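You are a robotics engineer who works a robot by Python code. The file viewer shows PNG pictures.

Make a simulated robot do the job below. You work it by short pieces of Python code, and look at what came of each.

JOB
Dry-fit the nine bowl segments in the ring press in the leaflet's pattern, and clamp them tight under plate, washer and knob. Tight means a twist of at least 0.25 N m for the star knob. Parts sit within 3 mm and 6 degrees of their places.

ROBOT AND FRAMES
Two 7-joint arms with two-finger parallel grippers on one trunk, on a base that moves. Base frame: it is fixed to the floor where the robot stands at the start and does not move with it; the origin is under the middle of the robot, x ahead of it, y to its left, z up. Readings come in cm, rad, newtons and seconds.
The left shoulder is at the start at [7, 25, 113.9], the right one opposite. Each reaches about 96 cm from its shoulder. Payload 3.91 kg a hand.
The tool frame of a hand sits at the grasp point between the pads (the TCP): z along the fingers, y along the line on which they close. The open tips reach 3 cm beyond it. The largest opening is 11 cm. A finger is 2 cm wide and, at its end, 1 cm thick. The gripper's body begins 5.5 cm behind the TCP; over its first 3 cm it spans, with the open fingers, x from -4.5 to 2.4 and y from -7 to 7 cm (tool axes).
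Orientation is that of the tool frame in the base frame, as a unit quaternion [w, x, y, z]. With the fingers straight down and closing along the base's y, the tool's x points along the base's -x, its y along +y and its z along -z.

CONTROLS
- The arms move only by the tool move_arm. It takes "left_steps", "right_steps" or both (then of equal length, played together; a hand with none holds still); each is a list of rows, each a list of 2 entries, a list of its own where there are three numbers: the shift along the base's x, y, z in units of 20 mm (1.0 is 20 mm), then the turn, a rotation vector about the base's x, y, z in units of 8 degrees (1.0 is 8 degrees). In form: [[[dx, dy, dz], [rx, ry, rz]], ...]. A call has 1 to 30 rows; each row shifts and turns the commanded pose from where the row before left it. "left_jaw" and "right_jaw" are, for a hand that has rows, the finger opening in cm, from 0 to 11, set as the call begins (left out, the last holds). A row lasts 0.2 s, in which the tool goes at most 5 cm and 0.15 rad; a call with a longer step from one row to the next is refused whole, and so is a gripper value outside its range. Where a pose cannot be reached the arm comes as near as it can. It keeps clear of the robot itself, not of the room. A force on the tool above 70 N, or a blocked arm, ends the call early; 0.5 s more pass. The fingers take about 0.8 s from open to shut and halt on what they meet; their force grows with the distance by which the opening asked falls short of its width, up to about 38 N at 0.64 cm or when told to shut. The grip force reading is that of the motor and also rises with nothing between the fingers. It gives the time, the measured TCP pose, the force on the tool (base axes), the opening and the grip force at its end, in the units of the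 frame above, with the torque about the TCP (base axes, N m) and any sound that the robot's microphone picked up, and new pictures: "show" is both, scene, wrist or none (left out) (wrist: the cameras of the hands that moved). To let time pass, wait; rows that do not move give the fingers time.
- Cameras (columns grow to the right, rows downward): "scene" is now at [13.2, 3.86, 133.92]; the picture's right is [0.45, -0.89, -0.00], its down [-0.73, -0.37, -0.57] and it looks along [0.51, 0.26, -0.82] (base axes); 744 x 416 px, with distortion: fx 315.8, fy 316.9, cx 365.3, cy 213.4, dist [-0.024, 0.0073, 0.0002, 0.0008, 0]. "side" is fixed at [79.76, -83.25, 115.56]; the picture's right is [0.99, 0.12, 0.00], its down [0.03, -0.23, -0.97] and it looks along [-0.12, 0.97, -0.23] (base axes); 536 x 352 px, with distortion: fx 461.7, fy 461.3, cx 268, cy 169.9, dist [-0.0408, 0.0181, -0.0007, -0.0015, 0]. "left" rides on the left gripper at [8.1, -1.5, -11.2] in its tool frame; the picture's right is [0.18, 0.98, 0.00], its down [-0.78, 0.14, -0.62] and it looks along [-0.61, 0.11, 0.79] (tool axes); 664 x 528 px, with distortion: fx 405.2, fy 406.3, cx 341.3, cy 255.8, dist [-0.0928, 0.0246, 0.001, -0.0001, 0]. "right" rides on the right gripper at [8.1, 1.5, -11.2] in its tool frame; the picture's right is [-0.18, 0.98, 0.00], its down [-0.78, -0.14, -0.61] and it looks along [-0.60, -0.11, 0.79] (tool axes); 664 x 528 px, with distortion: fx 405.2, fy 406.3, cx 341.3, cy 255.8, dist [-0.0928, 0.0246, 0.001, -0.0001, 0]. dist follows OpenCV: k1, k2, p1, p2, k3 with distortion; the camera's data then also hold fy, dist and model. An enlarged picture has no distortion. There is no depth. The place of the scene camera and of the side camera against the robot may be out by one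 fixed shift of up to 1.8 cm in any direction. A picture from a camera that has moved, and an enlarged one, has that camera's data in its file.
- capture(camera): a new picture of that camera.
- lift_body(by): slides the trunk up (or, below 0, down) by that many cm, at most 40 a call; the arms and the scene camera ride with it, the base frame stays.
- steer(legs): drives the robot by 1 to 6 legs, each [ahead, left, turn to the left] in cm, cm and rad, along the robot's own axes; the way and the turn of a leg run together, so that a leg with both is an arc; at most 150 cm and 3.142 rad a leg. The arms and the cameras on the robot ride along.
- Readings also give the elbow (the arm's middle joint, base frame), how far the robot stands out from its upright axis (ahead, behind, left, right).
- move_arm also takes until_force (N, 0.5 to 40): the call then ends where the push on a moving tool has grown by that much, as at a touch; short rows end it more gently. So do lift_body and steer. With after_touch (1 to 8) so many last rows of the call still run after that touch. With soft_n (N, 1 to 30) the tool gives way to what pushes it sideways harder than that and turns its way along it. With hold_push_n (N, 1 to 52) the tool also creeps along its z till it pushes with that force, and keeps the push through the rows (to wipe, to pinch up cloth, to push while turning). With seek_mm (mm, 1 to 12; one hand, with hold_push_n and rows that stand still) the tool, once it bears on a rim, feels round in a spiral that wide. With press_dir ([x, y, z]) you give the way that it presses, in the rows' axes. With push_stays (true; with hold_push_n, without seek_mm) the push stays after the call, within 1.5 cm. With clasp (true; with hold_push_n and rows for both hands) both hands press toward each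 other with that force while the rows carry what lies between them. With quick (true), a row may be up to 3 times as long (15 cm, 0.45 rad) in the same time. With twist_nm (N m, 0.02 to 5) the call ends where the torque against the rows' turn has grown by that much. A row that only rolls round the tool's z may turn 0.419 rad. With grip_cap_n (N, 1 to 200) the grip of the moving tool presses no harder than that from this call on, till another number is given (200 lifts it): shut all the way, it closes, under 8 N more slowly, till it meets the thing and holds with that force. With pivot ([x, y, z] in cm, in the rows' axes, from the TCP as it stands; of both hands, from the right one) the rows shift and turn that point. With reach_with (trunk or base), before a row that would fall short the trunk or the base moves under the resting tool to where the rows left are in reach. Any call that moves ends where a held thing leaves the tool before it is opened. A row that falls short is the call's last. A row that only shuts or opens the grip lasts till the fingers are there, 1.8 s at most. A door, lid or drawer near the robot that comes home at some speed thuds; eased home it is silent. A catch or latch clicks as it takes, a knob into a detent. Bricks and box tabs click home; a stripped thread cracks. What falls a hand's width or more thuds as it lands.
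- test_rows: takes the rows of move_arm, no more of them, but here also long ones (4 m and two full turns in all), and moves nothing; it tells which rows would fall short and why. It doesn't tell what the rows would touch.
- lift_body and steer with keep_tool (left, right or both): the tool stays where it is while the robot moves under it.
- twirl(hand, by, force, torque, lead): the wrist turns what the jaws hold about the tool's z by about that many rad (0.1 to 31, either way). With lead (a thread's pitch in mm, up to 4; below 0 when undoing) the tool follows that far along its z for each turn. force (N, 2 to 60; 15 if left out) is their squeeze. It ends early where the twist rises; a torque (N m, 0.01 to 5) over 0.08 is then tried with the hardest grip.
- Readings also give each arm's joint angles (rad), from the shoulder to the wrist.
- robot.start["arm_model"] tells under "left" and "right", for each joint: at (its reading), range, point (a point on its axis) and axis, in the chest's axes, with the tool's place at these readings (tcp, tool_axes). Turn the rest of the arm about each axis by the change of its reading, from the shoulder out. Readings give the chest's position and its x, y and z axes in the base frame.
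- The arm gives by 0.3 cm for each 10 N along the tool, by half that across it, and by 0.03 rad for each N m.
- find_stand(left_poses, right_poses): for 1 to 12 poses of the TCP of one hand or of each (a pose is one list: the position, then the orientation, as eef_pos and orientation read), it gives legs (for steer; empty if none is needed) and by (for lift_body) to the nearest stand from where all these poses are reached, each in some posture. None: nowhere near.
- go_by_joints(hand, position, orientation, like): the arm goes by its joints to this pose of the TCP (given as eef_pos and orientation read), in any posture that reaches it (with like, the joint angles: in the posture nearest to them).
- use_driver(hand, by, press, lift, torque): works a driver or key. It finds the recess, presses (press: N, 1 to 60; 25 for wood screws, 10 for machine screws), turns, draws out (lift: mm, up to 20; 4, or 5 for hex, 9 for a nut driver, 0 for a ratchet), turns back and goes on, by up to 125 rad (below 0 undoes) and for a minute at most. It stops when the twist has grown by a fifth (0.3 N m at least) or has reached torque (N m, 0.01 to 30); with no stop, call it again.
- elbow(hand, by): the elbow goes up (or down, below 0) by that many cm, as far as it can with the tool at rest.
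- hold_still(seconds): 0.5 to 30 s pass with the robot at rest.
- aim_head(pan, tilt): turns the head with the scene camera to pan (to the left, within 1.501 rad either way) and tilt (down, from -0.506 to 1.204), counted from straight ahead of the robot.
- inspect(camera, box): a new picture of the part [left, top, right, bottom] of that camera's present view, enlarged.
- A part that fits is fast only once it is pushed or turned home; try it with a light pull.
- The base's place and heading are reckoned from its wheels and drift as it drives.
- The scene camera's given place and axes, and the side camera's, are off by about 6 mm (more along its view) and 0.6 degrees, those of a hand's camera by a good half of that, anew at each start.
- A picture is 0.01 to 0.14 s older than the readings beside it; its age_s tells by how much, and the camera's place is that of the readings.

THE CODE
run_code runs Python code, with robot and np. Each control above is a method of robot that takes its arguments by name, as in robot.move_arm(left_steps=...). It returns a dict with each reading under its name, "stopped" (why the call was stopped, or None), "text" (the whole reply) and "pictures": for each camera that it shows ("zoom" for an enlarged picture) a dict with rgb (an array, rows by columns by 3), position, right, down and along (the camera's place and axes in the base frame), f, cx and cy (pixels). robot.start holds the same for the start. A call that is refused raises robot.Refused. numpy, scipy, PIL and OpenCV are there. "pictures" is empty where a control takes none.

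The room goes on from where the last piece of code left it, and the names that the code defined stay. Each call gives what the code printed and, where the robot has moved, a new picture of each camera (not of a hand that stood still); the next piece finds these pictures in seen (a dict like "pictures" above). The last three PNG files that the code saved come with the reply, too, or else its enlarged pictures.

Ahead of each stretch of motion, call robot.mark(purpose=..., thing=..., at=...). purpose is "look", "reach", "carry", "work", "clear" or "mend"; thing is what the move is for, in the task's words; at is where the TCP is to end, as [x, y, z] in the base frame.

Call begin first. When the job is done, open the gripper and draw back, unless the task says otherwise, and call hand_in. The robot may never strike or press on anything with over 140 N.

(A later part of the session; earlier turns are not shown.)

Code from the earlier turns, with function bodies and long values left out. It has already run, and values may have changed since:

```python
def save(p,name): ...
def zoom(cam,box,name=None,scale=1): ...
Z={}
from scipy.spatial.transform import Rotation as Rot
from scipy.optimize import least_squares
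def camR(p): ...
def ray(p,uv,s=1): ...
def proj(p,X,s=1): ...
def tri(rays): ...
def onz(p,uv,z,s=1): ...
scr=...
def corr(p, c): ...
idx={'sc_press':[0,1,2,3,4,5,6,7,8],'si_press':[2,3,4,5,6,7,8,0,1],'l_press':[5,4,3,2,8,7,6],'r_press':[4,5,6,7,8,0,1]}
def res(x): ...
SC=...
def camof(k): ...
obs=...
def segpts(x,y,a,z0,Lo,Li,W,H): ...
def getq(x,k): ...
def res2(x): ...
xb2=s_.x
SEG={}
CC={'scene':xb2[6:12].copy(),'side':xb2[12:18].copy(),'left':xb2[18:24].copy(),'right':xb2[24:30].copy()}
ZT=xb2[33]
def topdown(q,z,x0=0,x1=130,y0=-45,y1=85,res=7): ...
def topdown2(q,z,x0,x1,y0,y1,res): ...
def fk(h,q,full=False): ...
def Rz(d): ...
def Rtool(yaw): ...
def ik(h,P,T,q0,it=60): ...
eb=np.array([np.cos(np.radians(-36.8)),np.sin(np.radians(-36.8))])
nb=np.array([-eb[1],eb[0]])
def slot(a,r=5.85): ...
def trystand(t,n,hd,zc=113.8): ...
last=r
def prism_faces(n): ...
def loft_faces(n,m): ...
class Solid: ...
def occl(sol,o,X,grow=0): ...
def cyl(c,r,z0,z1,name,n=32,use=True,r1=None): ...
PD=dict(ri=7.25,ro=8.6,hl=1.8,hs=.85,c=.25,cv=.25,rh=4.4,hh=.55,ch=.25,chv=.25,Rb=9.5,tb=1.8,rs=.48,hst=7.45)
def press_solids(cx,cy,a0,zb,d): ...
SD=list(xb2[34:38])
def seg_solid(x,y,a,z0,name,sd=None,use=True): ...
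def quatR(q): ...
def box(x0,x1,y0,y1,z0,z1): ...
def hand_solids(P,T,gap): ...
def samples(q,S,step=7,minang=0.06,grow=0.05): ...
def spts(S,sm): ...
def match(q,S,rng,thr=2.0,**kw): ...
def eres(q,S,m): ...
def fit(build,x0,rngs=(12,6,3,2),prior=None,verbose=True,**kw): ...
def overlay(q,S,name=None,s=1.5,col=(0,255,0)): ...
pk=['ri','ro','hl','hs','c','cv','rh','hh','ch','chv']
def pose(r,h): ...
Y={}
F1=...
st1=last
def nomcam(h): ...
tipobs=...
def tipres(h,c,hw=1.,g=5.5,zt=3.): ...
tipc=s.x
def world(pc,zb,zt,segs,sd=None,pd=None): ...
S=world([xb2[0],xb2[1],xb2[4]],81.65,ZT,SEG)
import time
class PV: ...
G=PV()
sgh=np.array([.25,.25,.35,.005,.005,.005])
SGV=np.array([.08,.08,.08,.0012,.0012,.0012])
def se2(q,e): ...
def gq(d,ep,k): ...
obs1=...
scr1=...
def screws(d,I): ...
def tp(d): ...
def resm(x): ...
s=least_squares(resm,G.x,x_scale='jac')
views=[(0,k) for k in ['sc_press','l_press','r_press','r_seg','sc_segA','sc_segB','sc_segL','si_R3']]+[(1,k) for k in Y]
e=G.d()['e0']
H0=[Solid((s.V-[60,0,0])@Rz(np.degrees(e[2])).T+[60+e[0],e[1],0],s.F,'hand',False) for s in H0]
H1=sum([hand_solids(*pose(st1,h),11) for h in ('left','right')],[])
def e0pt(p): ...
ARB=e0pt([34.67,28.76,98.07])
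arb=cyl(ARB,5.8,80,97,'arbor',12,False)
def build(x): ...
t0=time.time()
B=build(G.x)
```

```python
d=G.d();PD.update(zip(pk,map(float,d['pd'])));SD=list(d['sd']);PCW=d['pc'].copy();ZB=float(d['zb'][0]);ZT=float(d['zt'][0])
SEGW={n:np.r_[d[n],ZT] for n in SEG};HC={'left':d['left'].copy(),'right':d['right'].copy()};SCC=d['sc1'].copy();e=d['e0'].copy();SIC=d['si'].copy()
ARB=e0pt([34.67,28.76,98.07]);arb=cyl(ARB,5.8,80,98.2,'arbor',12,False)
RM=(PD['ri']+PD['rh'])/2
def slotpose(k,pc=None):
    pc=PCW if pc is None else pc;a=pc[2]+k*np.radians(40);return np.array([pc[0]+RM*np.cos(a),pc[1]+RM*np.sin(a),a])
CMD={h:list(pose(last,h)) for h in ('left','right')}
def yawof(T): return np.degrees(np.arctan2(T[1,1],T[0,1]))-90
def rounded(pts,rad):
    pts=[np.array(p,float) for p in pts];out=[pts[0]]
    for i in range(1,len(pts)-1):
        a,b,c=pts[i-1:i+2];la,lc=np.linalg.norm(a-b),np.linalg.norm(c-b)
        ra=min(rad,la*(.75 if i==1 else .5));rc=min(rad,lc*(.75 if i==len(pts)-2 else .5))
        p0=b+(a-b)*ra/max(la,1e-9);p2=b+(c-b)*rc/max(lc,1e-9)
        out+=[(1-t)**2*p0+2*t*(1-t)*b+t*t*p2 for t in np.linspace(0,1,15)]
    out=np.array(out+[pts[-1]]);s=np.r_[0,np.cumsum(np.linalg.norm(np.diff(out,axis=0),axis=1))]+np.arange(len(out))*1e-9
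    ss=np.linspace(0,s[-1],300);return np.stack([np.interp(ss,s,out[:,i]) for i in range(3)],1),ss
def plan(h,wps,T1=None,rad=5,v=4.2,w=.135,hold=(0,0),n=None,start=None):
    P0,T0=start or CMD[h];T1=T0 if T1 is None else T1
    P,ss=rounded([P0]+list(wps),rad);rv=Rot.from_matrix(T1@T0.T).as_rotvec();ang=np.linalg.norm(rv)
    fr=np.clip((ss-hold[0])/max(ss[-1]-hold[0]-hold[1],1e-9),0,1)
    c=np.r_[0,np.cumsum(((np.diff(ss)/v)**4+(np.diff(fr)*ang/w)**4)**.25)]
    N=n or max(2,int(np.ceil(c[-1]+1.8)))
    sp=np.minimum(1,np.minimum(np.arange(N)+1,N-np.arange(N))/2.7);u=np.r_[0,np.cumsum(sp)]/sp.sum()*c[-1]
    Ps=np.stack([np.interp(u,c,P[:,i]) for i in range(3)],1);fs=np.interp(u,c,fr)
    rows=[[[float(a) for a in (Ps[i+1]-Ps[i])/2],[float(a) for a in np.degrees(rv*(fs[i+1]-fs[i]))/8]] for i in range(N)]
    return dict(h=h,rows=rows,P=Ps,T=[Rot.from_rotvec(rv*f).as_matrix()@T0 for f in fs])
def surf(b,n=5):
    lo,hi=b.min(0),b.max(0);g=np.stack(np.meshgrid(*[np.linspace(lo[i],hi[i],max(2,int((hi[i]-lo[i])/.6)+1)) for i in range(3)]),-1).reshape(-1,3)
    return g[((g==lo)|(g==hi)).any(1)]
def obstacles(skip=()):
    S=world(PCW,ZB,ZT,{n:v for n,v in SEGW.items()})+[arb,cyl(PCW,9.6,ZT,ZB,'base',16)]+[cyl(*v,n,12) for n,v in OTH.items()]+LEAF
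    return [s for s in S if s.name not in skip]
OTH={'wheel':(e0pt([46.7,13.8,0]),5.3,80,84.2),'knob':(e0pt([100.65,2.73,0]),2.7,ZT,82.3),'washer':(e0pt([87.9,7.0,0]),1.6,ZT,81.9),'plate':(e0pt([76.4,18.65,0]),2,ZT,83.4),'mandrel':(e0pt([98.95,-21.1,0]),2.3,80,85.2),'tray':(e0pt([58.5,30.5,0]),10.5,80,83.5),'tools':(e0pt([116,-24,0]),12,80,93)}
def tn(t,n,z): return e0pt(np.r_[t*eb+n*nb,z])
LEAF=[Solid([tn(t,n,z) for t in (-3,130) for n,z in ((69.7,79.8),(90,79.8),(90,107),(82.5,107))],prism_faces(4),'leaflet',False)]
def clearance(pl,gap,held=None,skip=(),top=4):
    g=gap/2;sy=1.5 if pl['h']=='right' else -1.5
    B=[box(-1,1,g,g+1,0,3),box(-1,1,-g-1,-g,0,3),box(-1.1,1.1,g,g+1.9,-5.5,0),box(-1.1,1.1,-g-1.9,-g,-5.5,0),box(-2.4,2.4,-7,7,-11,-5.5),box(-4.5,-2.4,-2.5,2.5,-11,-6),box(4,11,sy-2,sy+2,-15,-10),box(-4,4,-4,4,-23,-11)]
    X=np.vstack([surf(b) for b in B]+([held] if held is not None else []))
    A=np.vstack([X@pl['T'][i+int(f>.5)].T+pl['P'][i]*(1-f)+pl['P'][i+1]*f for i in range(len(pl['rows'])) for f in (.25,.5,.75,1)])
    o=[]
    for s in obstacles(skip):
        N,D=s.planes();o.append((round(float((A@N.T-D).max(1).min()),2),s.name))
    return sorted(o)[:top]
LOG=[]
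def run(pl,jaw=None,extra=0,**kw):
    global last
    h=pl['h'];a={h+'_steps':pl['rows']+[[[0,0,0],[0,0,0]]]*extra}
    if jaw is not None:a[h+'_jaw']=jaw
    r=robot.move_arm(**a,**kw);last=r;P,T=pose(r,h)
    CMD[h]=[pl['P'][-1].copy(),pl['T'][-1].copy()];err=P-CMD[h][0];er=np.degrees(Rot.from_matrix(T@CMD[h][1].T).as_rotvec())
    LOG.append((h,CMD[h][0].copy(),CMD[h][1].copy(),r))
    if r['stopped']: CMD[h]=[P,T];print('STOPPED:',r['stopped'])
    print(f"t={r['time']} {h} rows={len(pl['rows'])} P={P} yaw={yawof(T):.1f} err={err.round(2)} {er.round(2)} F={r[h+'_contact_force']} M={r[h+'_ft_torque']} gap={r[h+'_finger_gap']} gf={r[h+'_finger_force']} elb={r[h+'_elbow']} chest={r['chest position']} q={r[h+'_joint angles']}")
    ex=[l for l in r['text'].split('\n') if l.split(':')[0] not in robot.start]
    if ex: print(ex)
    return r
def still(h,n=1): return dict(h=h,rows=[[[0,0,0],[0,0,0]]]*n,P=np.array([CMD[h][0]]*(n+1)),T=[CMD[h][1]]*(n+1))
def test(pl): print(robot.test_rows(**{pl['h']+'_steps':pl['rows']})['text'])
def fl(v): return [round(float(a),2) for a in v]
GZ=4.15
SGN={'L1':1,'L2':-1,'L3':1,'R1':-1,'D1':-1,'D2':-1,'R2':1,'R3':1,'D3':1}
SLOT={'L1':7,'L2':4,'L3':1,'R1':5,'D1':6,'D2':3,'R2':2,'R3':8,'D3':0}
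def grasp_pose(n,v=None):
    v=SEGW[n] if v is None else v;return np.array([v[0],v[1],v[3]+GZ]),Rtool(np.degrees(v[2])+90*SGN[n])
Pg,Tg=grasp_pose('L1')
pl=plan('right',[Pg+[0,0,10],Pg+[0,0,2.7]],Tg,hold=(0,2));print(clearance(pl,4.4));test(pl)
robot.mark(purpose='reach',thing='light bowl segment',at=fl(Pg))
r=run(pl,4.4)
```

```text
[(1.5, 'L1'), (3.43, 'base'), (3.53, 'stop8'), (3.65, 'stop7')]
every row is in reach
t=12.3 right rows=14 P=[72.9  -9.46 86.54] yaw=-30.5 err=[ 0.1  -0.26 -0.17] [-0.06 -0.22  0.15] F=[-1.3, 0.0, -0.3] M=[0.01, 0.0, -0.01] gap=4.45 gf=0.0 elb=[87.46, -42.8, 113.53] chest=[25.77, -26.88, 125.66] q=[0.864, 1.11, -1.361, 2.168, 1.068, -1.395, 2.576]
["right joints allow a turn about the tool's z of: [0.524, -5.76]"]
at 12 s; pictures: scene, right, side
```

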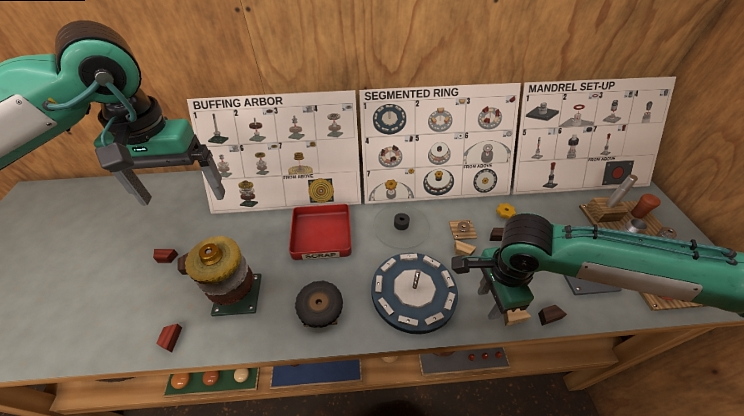

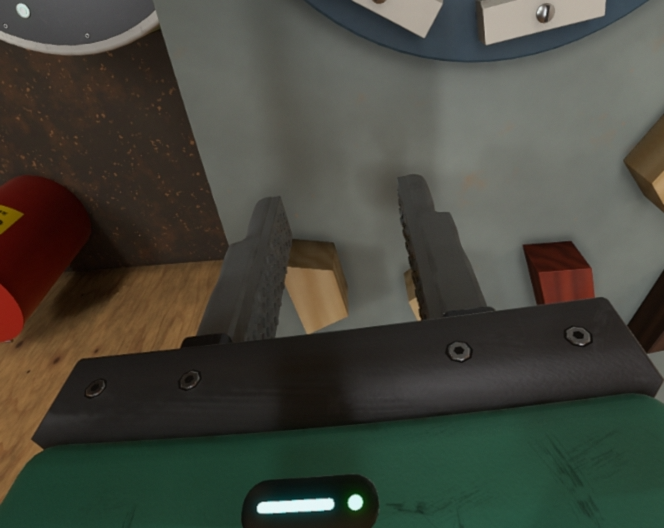

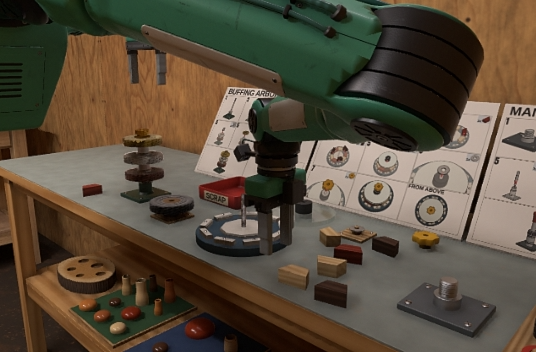

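```python
print(r['text'])
def sideq(p): return se2(corr(p,SIC),e)
S=world(PCW,ZB,ZT,SEGW)
Hs=hand_solids(*pose(last,'right'),4.45)
for s in Hs: s.use=True
q1=sideq(zoom('side',[230,205,390,315]));overlay(q1,S+Hs[:4],'a.png',2)
q2=corr(zoom('scene',[450,250,590,340]),SCC);overlay(q2,S+Hs[:4],'b.png')
q3=corr(seen['right'],HC['right']);overlay(q3,S+Hs[:4],'c.png');
```

```text
time: 12.3
left_eef_pos: [34.85, 30.82, 112.02]
left_orientation: [-0.001, -0.467, 0.884, 0.0]
left_contact_force: [-0.1, 0.2, 0.1]
left_ft_torque: [0.01, 0.0, 0.0]
left_finger_gap: 11.0
left_finger_force: 0.1
left_joint angles: [1.4, 0.897, -1.203, 1.965, -1.581, 1.827, -2.096]
left_elbow: [-1.08, 31.37, 121.88]
right_eef_pos: [72.9, -9.46, 86.54]
right_orientation: [0.002, 0.263, 0.965, 0.0]
right_contact_force: [-1.3, 0.0, -0.3]
right_ft_torque: [0.01, 0.0, -0.01]
right_finger_gap: 4.45
right_finger_force: 0.0
right_joint angles: [0.864, 1.11, -1.361, 2.168, 1.068, -1.395, 2.576]
right_elbow: [87.46, -42.8, 113.53]
right joints allow a turn about the tool's z of: [0.524, -5.76]
trunk travel left (down, up): [-69.2, 24.8]
robot x, y, heading: [25.14, -27.05, 0.969]
stands out: [58.5, 29.0, 63.1, 67.5]
chest position: [25.77, -26.88, 125.66]
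chest axes: [[0.5643, 0.8256, -0.0033], [-0.8256, 0.5643, 0.0002], [0.002, 0.0026, 1.0]]
head pan, tilt: [-0.099, 0.85]
at 12 s; pictures: a.png, b.png, c.png
```

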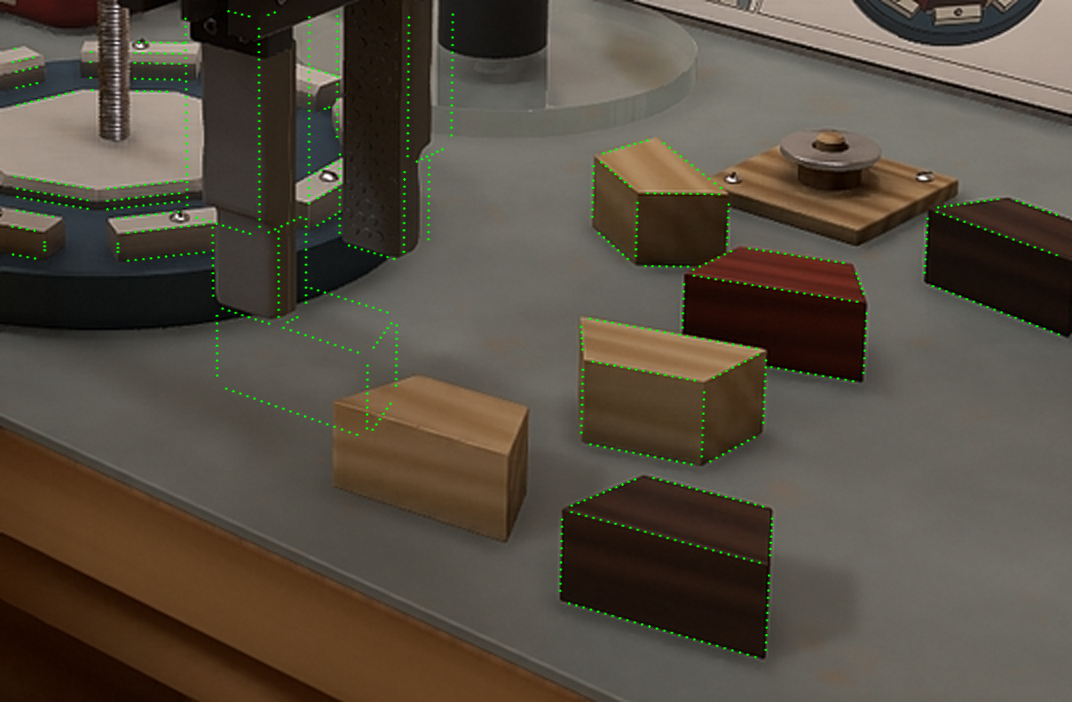

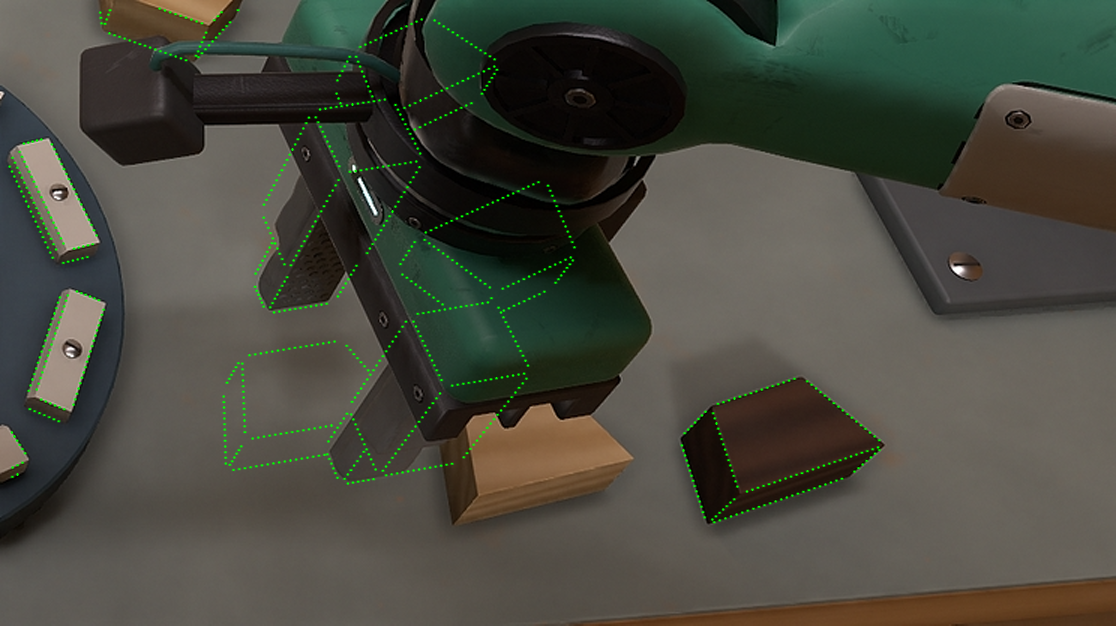

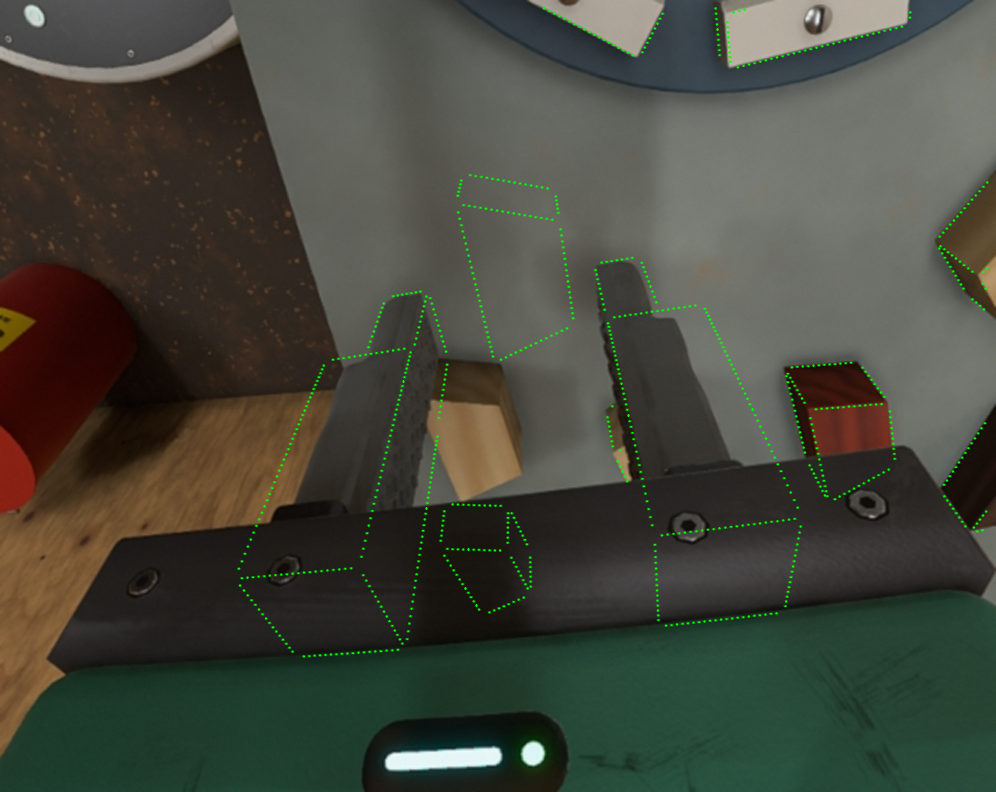

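```python
def from_corners(q,c,s,z=None):
    z=ZT+SD[3] if z is None else z
    P=np.array([onz(q,uv,z,s) for uv in c]);u=P[0]+P[1]-P[2]-P[3];return np.array([*P.mean(0)[:2],np.arctan2(u[1],u[0]),z-SD[3]])
SEGW['L1']=from_corners(q1,[(334,402),(510,451),(530,408),(414,375)],2);print(SEGW['L1'])
def hand_solids(P,T,gap):
    g=gap/2;B=[box(-1.0,1.0,g,g+1.0,0,3.0),box(-1.0,1.0,-g-1.0,-g,0,3.0),box(-1.05,1.05,g,g+1.6,-5.5,0.3),box(-1.05,1.05,-g-1.6,-g,-5.5,0.3),box(-2.5,2.5,-6.5,6.5,-11,-6.2),box(-4.5,-2.4,-2.5,2.5,-11,-6)]
    return [Solid(b@T.T+P,prism_faces(4),'hand',False) for b in B]
def arm_solids(h):
    P,T=pose(last,h);S=hand_solids(P,T,last[h+'_finger_gap']);sy=1.5 if h=='right' else -1.5
    S+=[Solid(b@T.T+P,prism_faces(4),'hand',False) for b in (box(3,11,sy-2,sy+2,-15,-10),box(-4.5,4.5,-4.5,4.5,-25,-11))]
    W=P+T@[0,0,-19];E=np.array(last[h+'_elbow']);a=(E-W)/np.linalg.norm(E-W);b=np.cross([0,0,1],a);b/=np.linalg.norm(b)
    S.append(Solid(box(0,np.linalg.norm(E-W)+6,-6,6,-6,6)@np.array([a,b,np.cross(a,b)])+W,prism_faces(4),'arm',False))
    return S
def zoom_at(cam,X,m=8):
    p=robot.capture(camera=cam)['pictures'][cam];fx=(lambda p:corr(p,SCC)) if cam=='scene' else sideq if cam=='side' else (lambda p:corr(p,HC[cam]))
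    uv=proj(fx(p),X);H,W=p['rgb'].shape[:2];lo=np.clip(uv.min(0)-m,0,[W-20,H-20]);hi=np.clip(uv.max(0)+m,20,[W,H])
    return fx(zoom(cam,[*lo,*hi]))
def around(c,r,z0,z1): return box(c[0]-r,c[0]+r,c[1]-r,c[1]+r,z0,z1)
def handcam(h,p,P,T):
    q=dict(p);c=corr(nomcam(h),HC[h]);q['position']=P+T@c['position']
    for k in ('right','down','along'):q[k]=T@c[k]
    return q
def tool_from_pic(h,p):
    n=nomcam(h);T=camR(p)@camR(n).T;return p['position']-T@n['position'],T
def dpose(P,T,x): return P+x[:3],Rot.from_rotvec(x[3:6]).as_matrix()@T
def survey(names,cams=('scene','side'),rngs=(8,4,2,1.5),free_z=False,save=True,upd=True):
    X=np.vstack([seg_solid(*SEGW[n],n).V for n in names]+([around(PCW,6.5,ZB,ZB+1)] if SEGW[names[0]][0]>50 else []))
    Q=[zoom_at(c,X) for c in cams];A=arm_solids('left')+arm_solids('right')+[arb]
    g=PV()
    for n in names:g.add(n,SEGW[n],[3,3,1,1 if free_z else .003])
    for c in cams:g.add(c,np.zeros(6),[.1,.1,.1,.001,.001,.001] if c=='scene' else [.01,.01,.01,.0002,.0002,.0002])
    def build(x):
        d=g.d(x);S=world(PCW,ZB,ZT,{n:d.get(n,v) for n,v in SEGW.items()})+A
        return [(corr(q,d[c]),S) for q,c in zip(Q,cams)]
    x=fit(build,g.x,rngs,prior=lambda x:g.prior(x)*.5);d=g.d(x)
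    for n in names:
        print(n,d[n].round(3),'moved',(d[n]-SEGW[n])[[0,1,3]].round(2),round(np.degrees((d[n]-SEGW[n])[2]),1),slot_err(n,d[n]) if d[n][3]>ZT+1 else '')
        if upd: SEGW[n]=d[n].copy()
    if save:
        for (q,S),f in zip(build(x),'ab'): overlay(q,S,f+'.png')
def slot_err(n,v):
    s=slotpose(SLOT[n]);dd=Rz(-np.degrees(s[2]))[:2,:2]@(v[:2]-s[:2])
    return 'slot err: rad %.2f mm, tan %.2f mm, z %.2f mm, yaw %.2f deg'%(dd[0]*10,dd[1]*10,(v[3]-ZB)*10,(np.degrees(v[2]-s[2])+180)%360-180)
survey(['L1','L2','D1'])
Pg,Tg=grasp_pose('L1')
pl=plan('right',[Pg+[0,0,3.0],Pg],Tg,rad=1.3,v=2,hold=(0,1.5));print(Pg,yawof(Tg),clearance(pl,4.0));test(pl);print(pl['P'])
```

```text
[ 76.676 -14.501  -2.042  79.855]
fit n [546, 453] med [0.09, 0.16]
L1 [ 76.677 -14.55   -2.047  79.854] moved [ 0.   -0.05 -0.  ] -0.3 
L2 [ 81.918 -10.288   1.279  79.855] moved [0. 0. 0.] -0.4 
D1 [ 82.675 -19.292  -1.971  79.855] moved [ 0.   -0.01  0.  ] -0.0 
[ 76.677 -14.55   84.004] -27.26721058920775 [(0.7, 'L1'), (1.35, 'L2'), (3.53, 'D1'), (3.66, 'stop8')]
every row is in reach
[[ 72.801  -9.202  86.705]
 [ 73.179  -9.724  86.734]
 [ 73.936 -10.767  86.793]
 [ 74.956 -12.176  86.871]
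 [ 75.977 -13.585  86.946]
 [ 76.669 -14.539  85.939]
 [ 76.677 -14.55   84.649]
 [ 76.677 -14.55   84.004]]
at 12 s; pictures: scene, side, a.png, b.png
```

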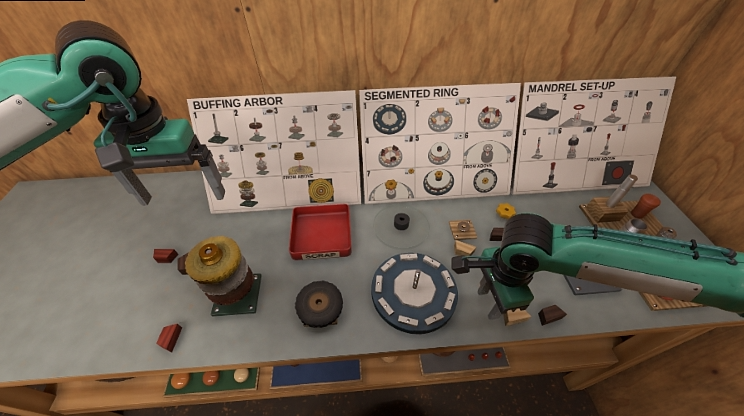

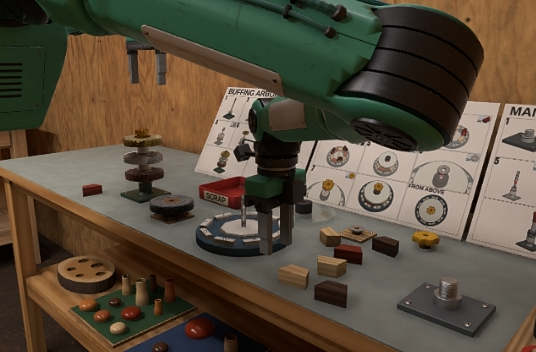

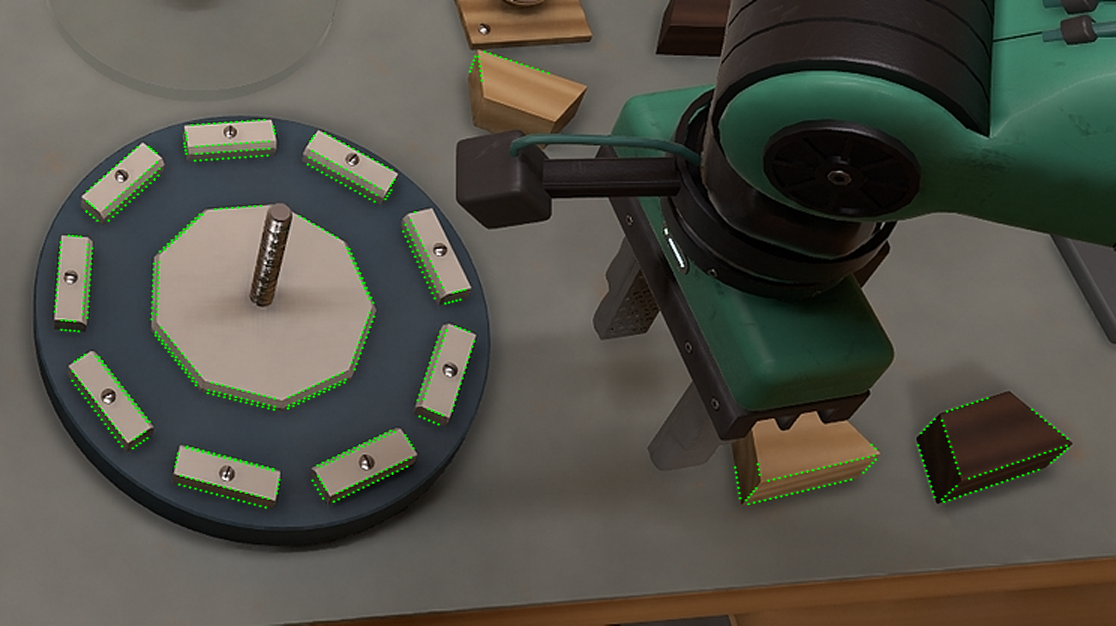

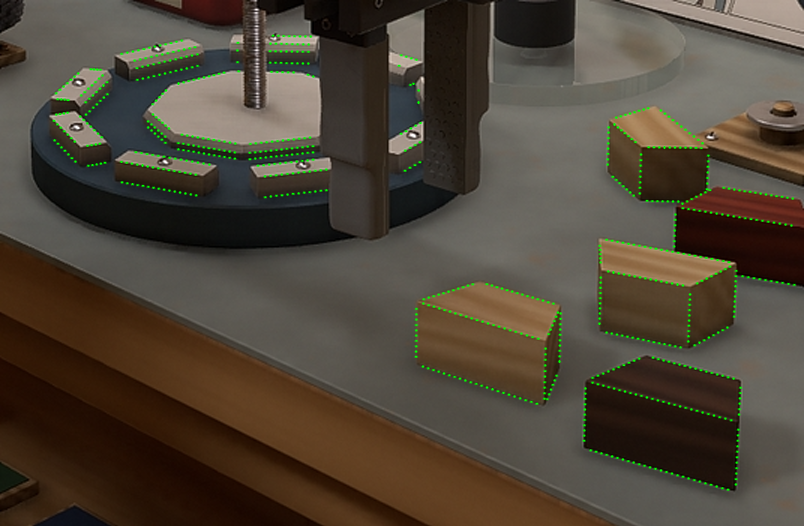

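```python
HELD={'left':None,'right':None}
def seg_local(n): return segpts(0,0,0,0,*SD)
def held_nom(n): return np.array([0,0,GZ]),Rtool(90*SGN[n]).T
VIEWS=[]
def hlook(h,free=(),rngs=(10,5,2.5,1.5),save=True,extra=(),sg=.25,quiet=False):
    # fits the hand's true pose (and a held segment's seat) against the known scene
    full=robot.capture(camera=h)['pictures'][h];zz=zoom(h,[190,40,490,280]);P0,T0=tool_from_pic(h,full);gap=last[h+'_finger_gap']
    g=PV();g.add('t',np.zeros(6),[sg,sg,sg,.002,.002,.002]);H=HELD[h]
    for n in free:g.add(n,SEGW[n],[3,3,1,.003])
    if H:g.add('h',np.zeros(6),[.3,.05,.3,.02,.02,.02])
    Q=[zoom_at(c,around(P0,5,min(ZB,P0[2]-5),P0[2])) for c in extra]
    for c in extra:g.add(c,np.zeros(6),[.1,.1,.1,.001,.001,.001] if c=='scene' else [.01,.01,.01,.0002,.0002,.0002])
    A=(arm_solids(h)[6:]+arm_solids('left' if h=='right' else 'right')) if extra else []
    def build(x):
        d=g.d(x);P,T=dpose(P0,T0,d['t'])
        S=world(PCW,ZB,ZT,{n:d.get(n,v) for n,v in SEGW.items()})+hand_solids(P,T,gap)+[arb]
        if H:
            hp,hR=dpose(H['p'],H['R'],d['h']);S.append(Solid((seg_local(0)@hR.T+hp)@T.T+P,prism_faces(4),'held'))
        return [(handcam(h,p,P,T),S) for p in (full,zz)]+[(corr(q,d[c]),S+A) for q,c in zip(Q,extra)]
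    x=fit(build,g.x,rngs,prior=lambda x:g.prior(x)*.7);d=g.d(x);P,T=dpose(P0,T0,d['t'])
    print(' true-cmd',(P-CMD[h][0]).round(3),np.degrees(Rot.from_matrix(T@CMD[h][1].T).as_rotvec()).round(2),' true-pic',d['t'][:3].round(3),np.degrees(d['t'][3:]).round(2))
    for n in free: print(' ',n,'moved',(d[n]-SEGW[n]).round(3));SEGW[n]=d[n].copy()
    out=dict(P=P,T=T)
    if H:
        H['p'],H['R']=dpose(H['p'],H['R'],d['h']);R=T@H['R'];c=P+T@H['p'];v=np.array([c[0],c[1],np.arctan2(R[1,0],R[0,0]),c[2]])
        print(' held',H['p'].round(3),np.degrees(Rot.from_matrix(H['R']@held_nom(H['n'])[1].T).as_rotvec()).round(2),'| up',R[:,2].round(4),slot_err(H['n'],v));out.update(c=c,R=R,v=v)
    if save:
        B=build(x);overlay(*B[1],'a.png')
        for b,f in zip(B[2:],'bc'):overlay(*b,f+'.png')
    VIEWS.append((h,full,zz,dict(SEGW),gap,P,T))
    return out
robot.mark(purpose='reach',thing='light bowl segment',at=fl(Pg))
r=run(pl,4.0);o=hlook('right',extra=('side',))
```

```text
t=14.1 right rows=7 P=[ 76.81 -14.82  83.95] yaw=-27.4 err=[ 0.13 -0.27 -0.05] [-0.33  0.08 -0.17] F=[-0.3, 0.5, 0.2] M=[-0.01, -0.02, 0.02] gap=4.0 gf=0.2 elb=[86.82, -48.22, 116.25] chest=[25.84, -26.84, 125.83] q=[0.81, 1.26, -1.407, 2.147, 1.054, -1.237, 2.407]
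["right joints allow a turn about the tool's z of: [0.524, -5.411]"]
fit n [207, 199, 322] med [0.27, 0.32, 0.2]
 true-cmd [-0.125 -0.324  0.016] [-0.17  0.05 -0.21]  true-pic [-0.231  0.019  0.107] [ 0.04  0.   -0.1 ]
at 14 s; pictures: scene, right, side, a.png, b.png
```

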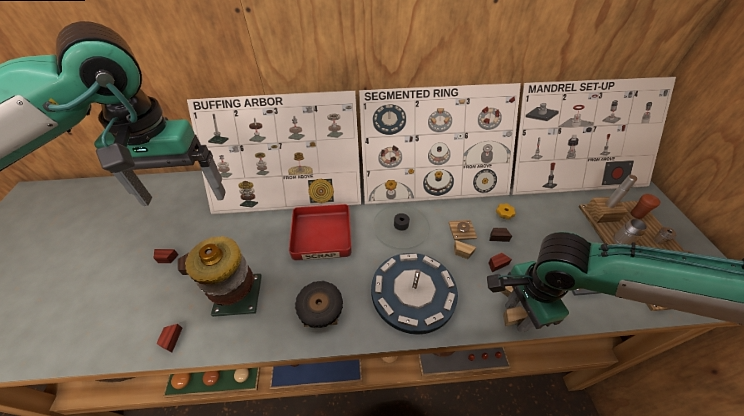

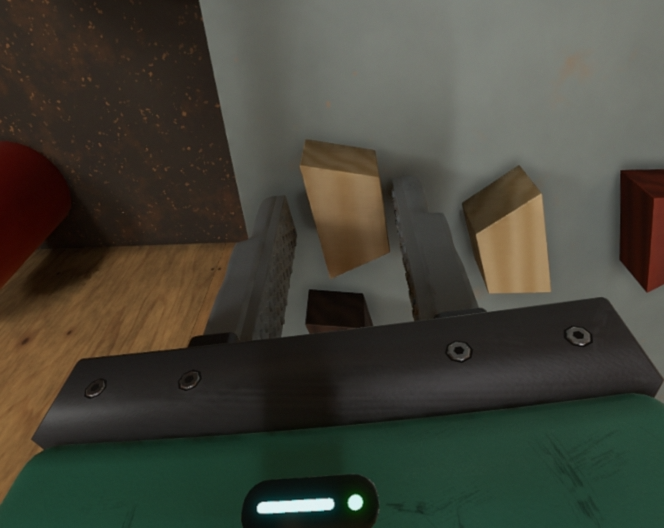

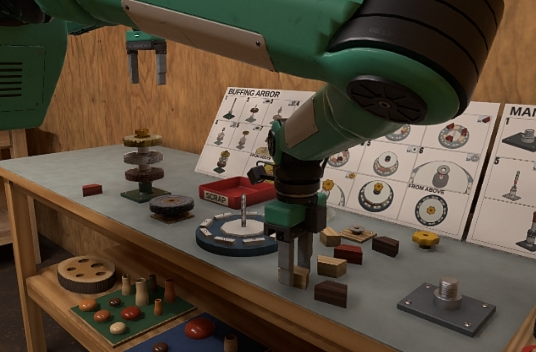

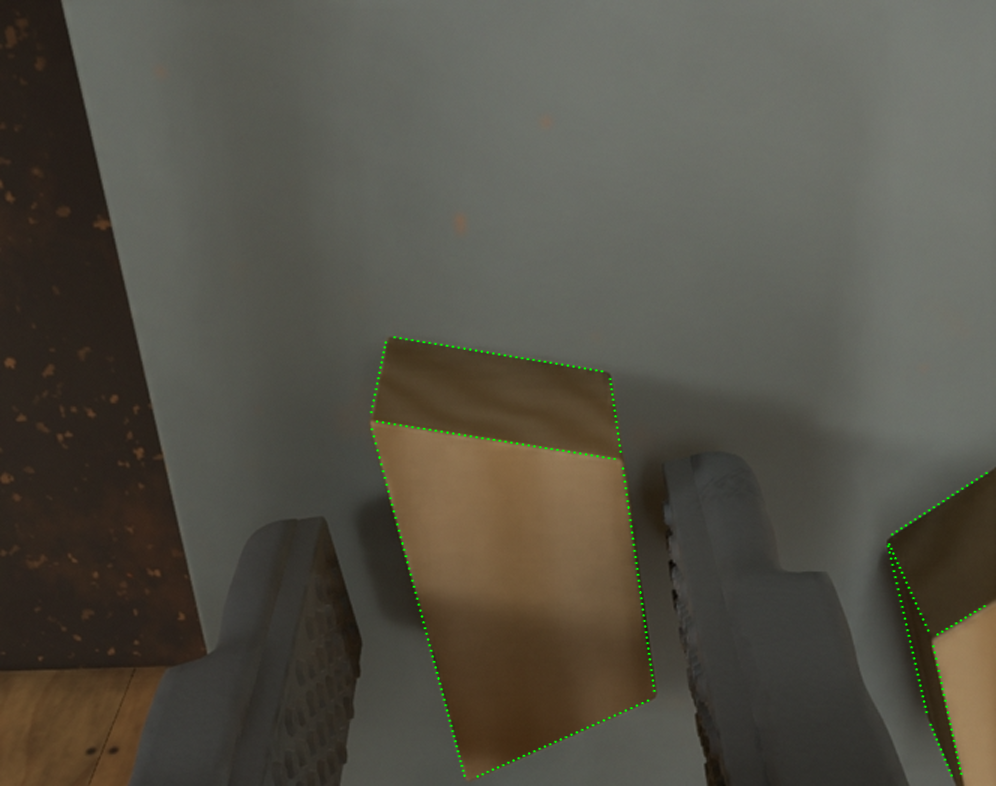

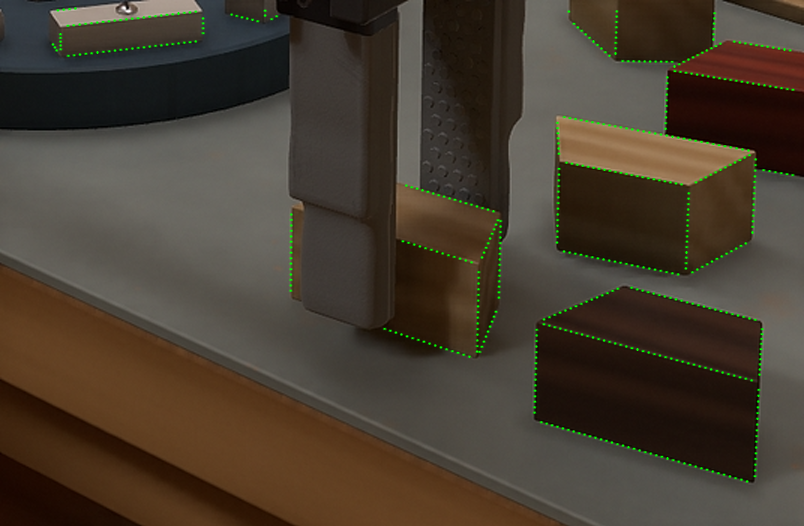

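```python
def rebase(h,o): CMD[h]=[o['P'].copy(),o['T'].copy()]
def grip(h,n,jaw=1.8):
    Pg,Tg=grasp_pose(n)
    if np.linalg.norm(Pg-CMD[h][0])>.12: r=run(plan(h,[Pg],Tg,n=1),jaw,extra=2)
    else: r=run(still(h),jaw)
    P,T=CMD[h];v=SEGW.pop(n);p=T.T@(np.array([v[0],v[1],v[3]])-P);p[1]=0
    HELD[h]=dict(n=n,p=p,R=held_nom(n)[1]);return r
def held_pts(h):
    H=HELD[h];V=seg_local(0);X=np.vstack([V[a]+np.outer(np.linspace(0,1,9),V[b]-V[a]) for a,b in Solid(V,prism_faces(4)).edges()])
    return X@H['R'].T+H['p']
def place_pose(h,up=0,out=0,tan=0):
    H=HELD[h];s=slotpose(SLOT[H['n']]);R=Rz(np.degrees(s[2]));T=R@H['R'].T
    return np.array([s[0],s[1],ZB+up])+R@[out,tan,0]-T@H['p'],T
rebase('right',o);r=grip('right','L1')
if 2.1<r['right_finger_gap']<2.7:
    Pp,Tp=place_pose('right',1.4);P0=CMD['right'][0]
    pl=plan('right',[[P0[0],P0[1],89.2],[Pp[0],Pp[1],89.2],Pp],Tp,rad=2.5,v=3,hold=(2.5,1));c=clearance(pl,2.5,held_pts('right'));print(c)
    robot.mark(purpose='carry',thing='light bowl segment',at=fl(place_pose('right')[0]))
    if c[0][0]>.4: r=run(pl);o=hlook('right',extra=('side','scene'))
```

```text
t=15.2 right rows=1 P=[ 77.   -14.5   84.09] yaw=-27.1 err=[0.32 0.05 0.09] [ 0.2  -0.17  0.2 ] F=[-0.4, -0.6, -0.4] M=[0.01, -0.01, 0.0] gap=2.48 gf=37.3 elb=[86.94, -47.98, 116.15] chest=[25.85, -26.84, 125.82] q=[0.812, 1.255, -1.405, 2.143, 1.051, -1.237, 2.4]
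['left_mean force: [-0.05, 0.35, -0.02]', 'right_mean force: [-0.05, 0.06, -0.2]', "right joints allow a turn about the tool's z of: [0.524, -5.411]"]
[(0.54, 'stop7'), (0.65, 'stop6'), (0.65, 'stop8'), (0.82, 'hub')]
t=17.9 right rows=11 P=[67.29 -1.76 87.2 ] yaw=24.6 err=[ 0.19  0.05 -0.02] [ 0.29  0.3  -0.05] F=[0.6, 0.3, -0.3] M=[-0.01, 0.01, 0.0] gap=2.48 gf=37.1 elb=[87.21, -33.26, 110.86] chest=[25.77, -26.87, 125.73] q=[0.986, 0.866, -1.443, 2.089, 1.082, -1.47, 1.766]
["right joints allow a turn about the tool's z of: [1.571, -4.887]"]
fit n [454, 405, 529, 452] med [0.28, 0.16, 0.2, 0.09]
 true-cmd [0.05  0.024 0.015] [ 0.47  0.22 -0.04]  true-pic [-0.207  0.046 -0.008] [ 0.2  -0.06  0.03]
 held [0.047 0.023 4.156] [0.14 0.18 0.13] | up [ 0.006 -0.005  1.   ] slot err: rad -0.62 mm, tan 0.08 mm, z 14.09 mm, yaw -0.17 deg
at 18 s; pictures: scene, right, side, a.png, b.png, c.png
```

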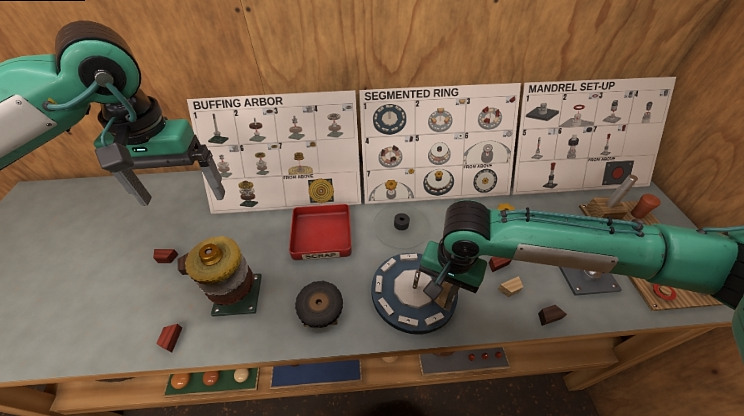

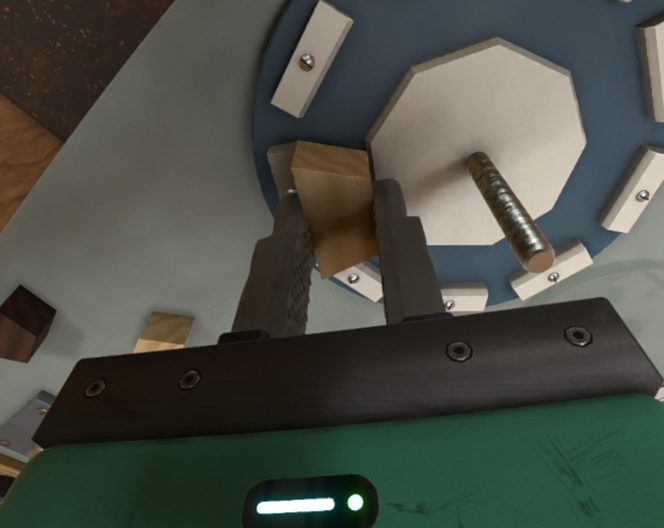

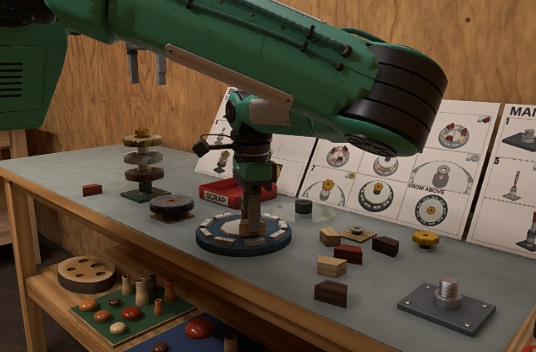

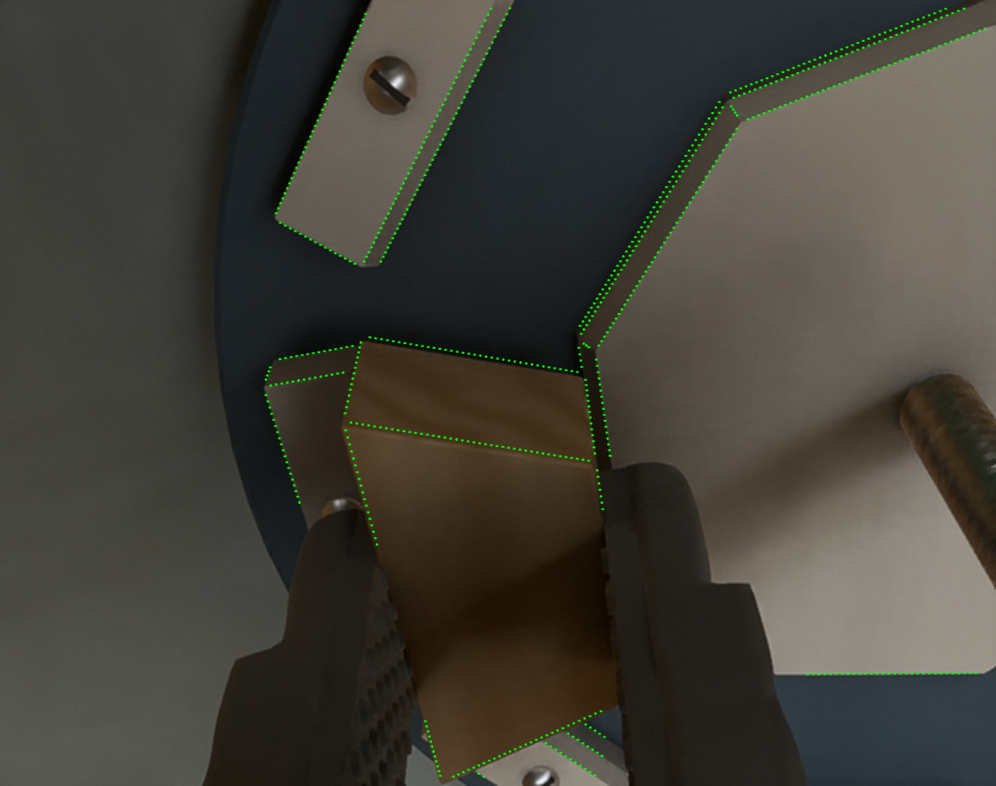

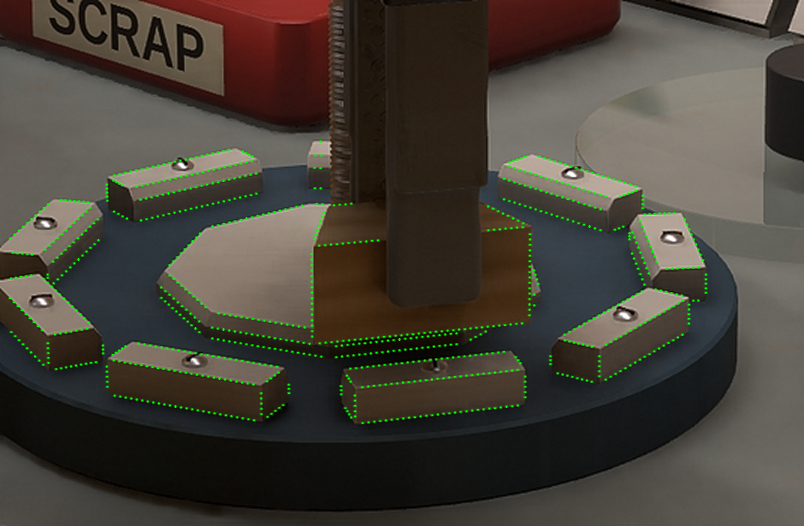

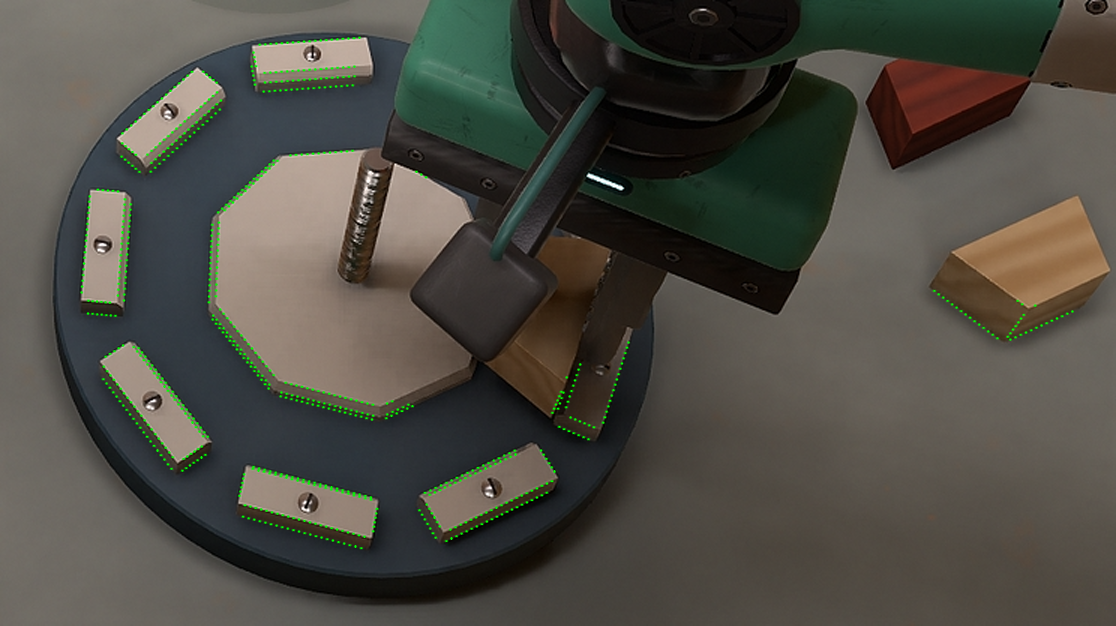

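```python
def rebase(h,o,k=.6):
    rv=Rot.from_matrix(o['T']@CMD[h][1].T).as_rotvec();T=Rot.from_rotvec(rv*k).as_matrix()@CMD[h][1]
    CMD[h]=[o['P']+(o['T']-T)@[0,0,3.],T]
def lower(h,up=0.):
    Pp,Tp=place_pose(h,up);z=CMD[h][0][2]
    pl=plan(h,[[Pp[0],Pp[1],min(z-.15,Pp[2]+1.05)],Pp],Tp,rad=.1,v=.45,w=.02,hold=(0,.9))
    return run(pl,until_force=6)
rebase('right',o);r=lower('right');o=hlook('right',extra=('side',))
```

```text
t=19.1 right rows=5 P=[67.29 -1.72 85.84] yaw=25.2 err=[0.14 0.1  0.02] [-0.21  0.11  0.4 ] F=[-0.4, -0.4, -0.3] M=[0.01, 0.01, 0.01] gap=2.48 gf=37.1 elb=[86.96, -33.06, 110.04] chest=[25.76, -26.85, 125.73] q=[0.969, 0.855, -1.457, 2.072, 1.058, -1.459, 1.756]
["right joints allow a turn about the tool's z of: [1.745, -4.887]"]
fit n [400, 419, 510] med [0.3, 0.17, 0.19]
 true-cmd [-0.039 -0.043  0.038] [-0.19 -0.02  0.3 ]  true-pic [-0.041 -0.085 -0.   ] [ 0.15 -0.07  0.1 ]
 held [0.053 0.022 4.13 ] [0.27 0.05 0.05] | up [-0.003  0.004  1.   ] slot err: rad 0.37 mm, tan -0.65 mm, z 0.64 mm, yaw 0.38 deg
at 19 s; pictures: scene, right, side, a.png, b.png
```

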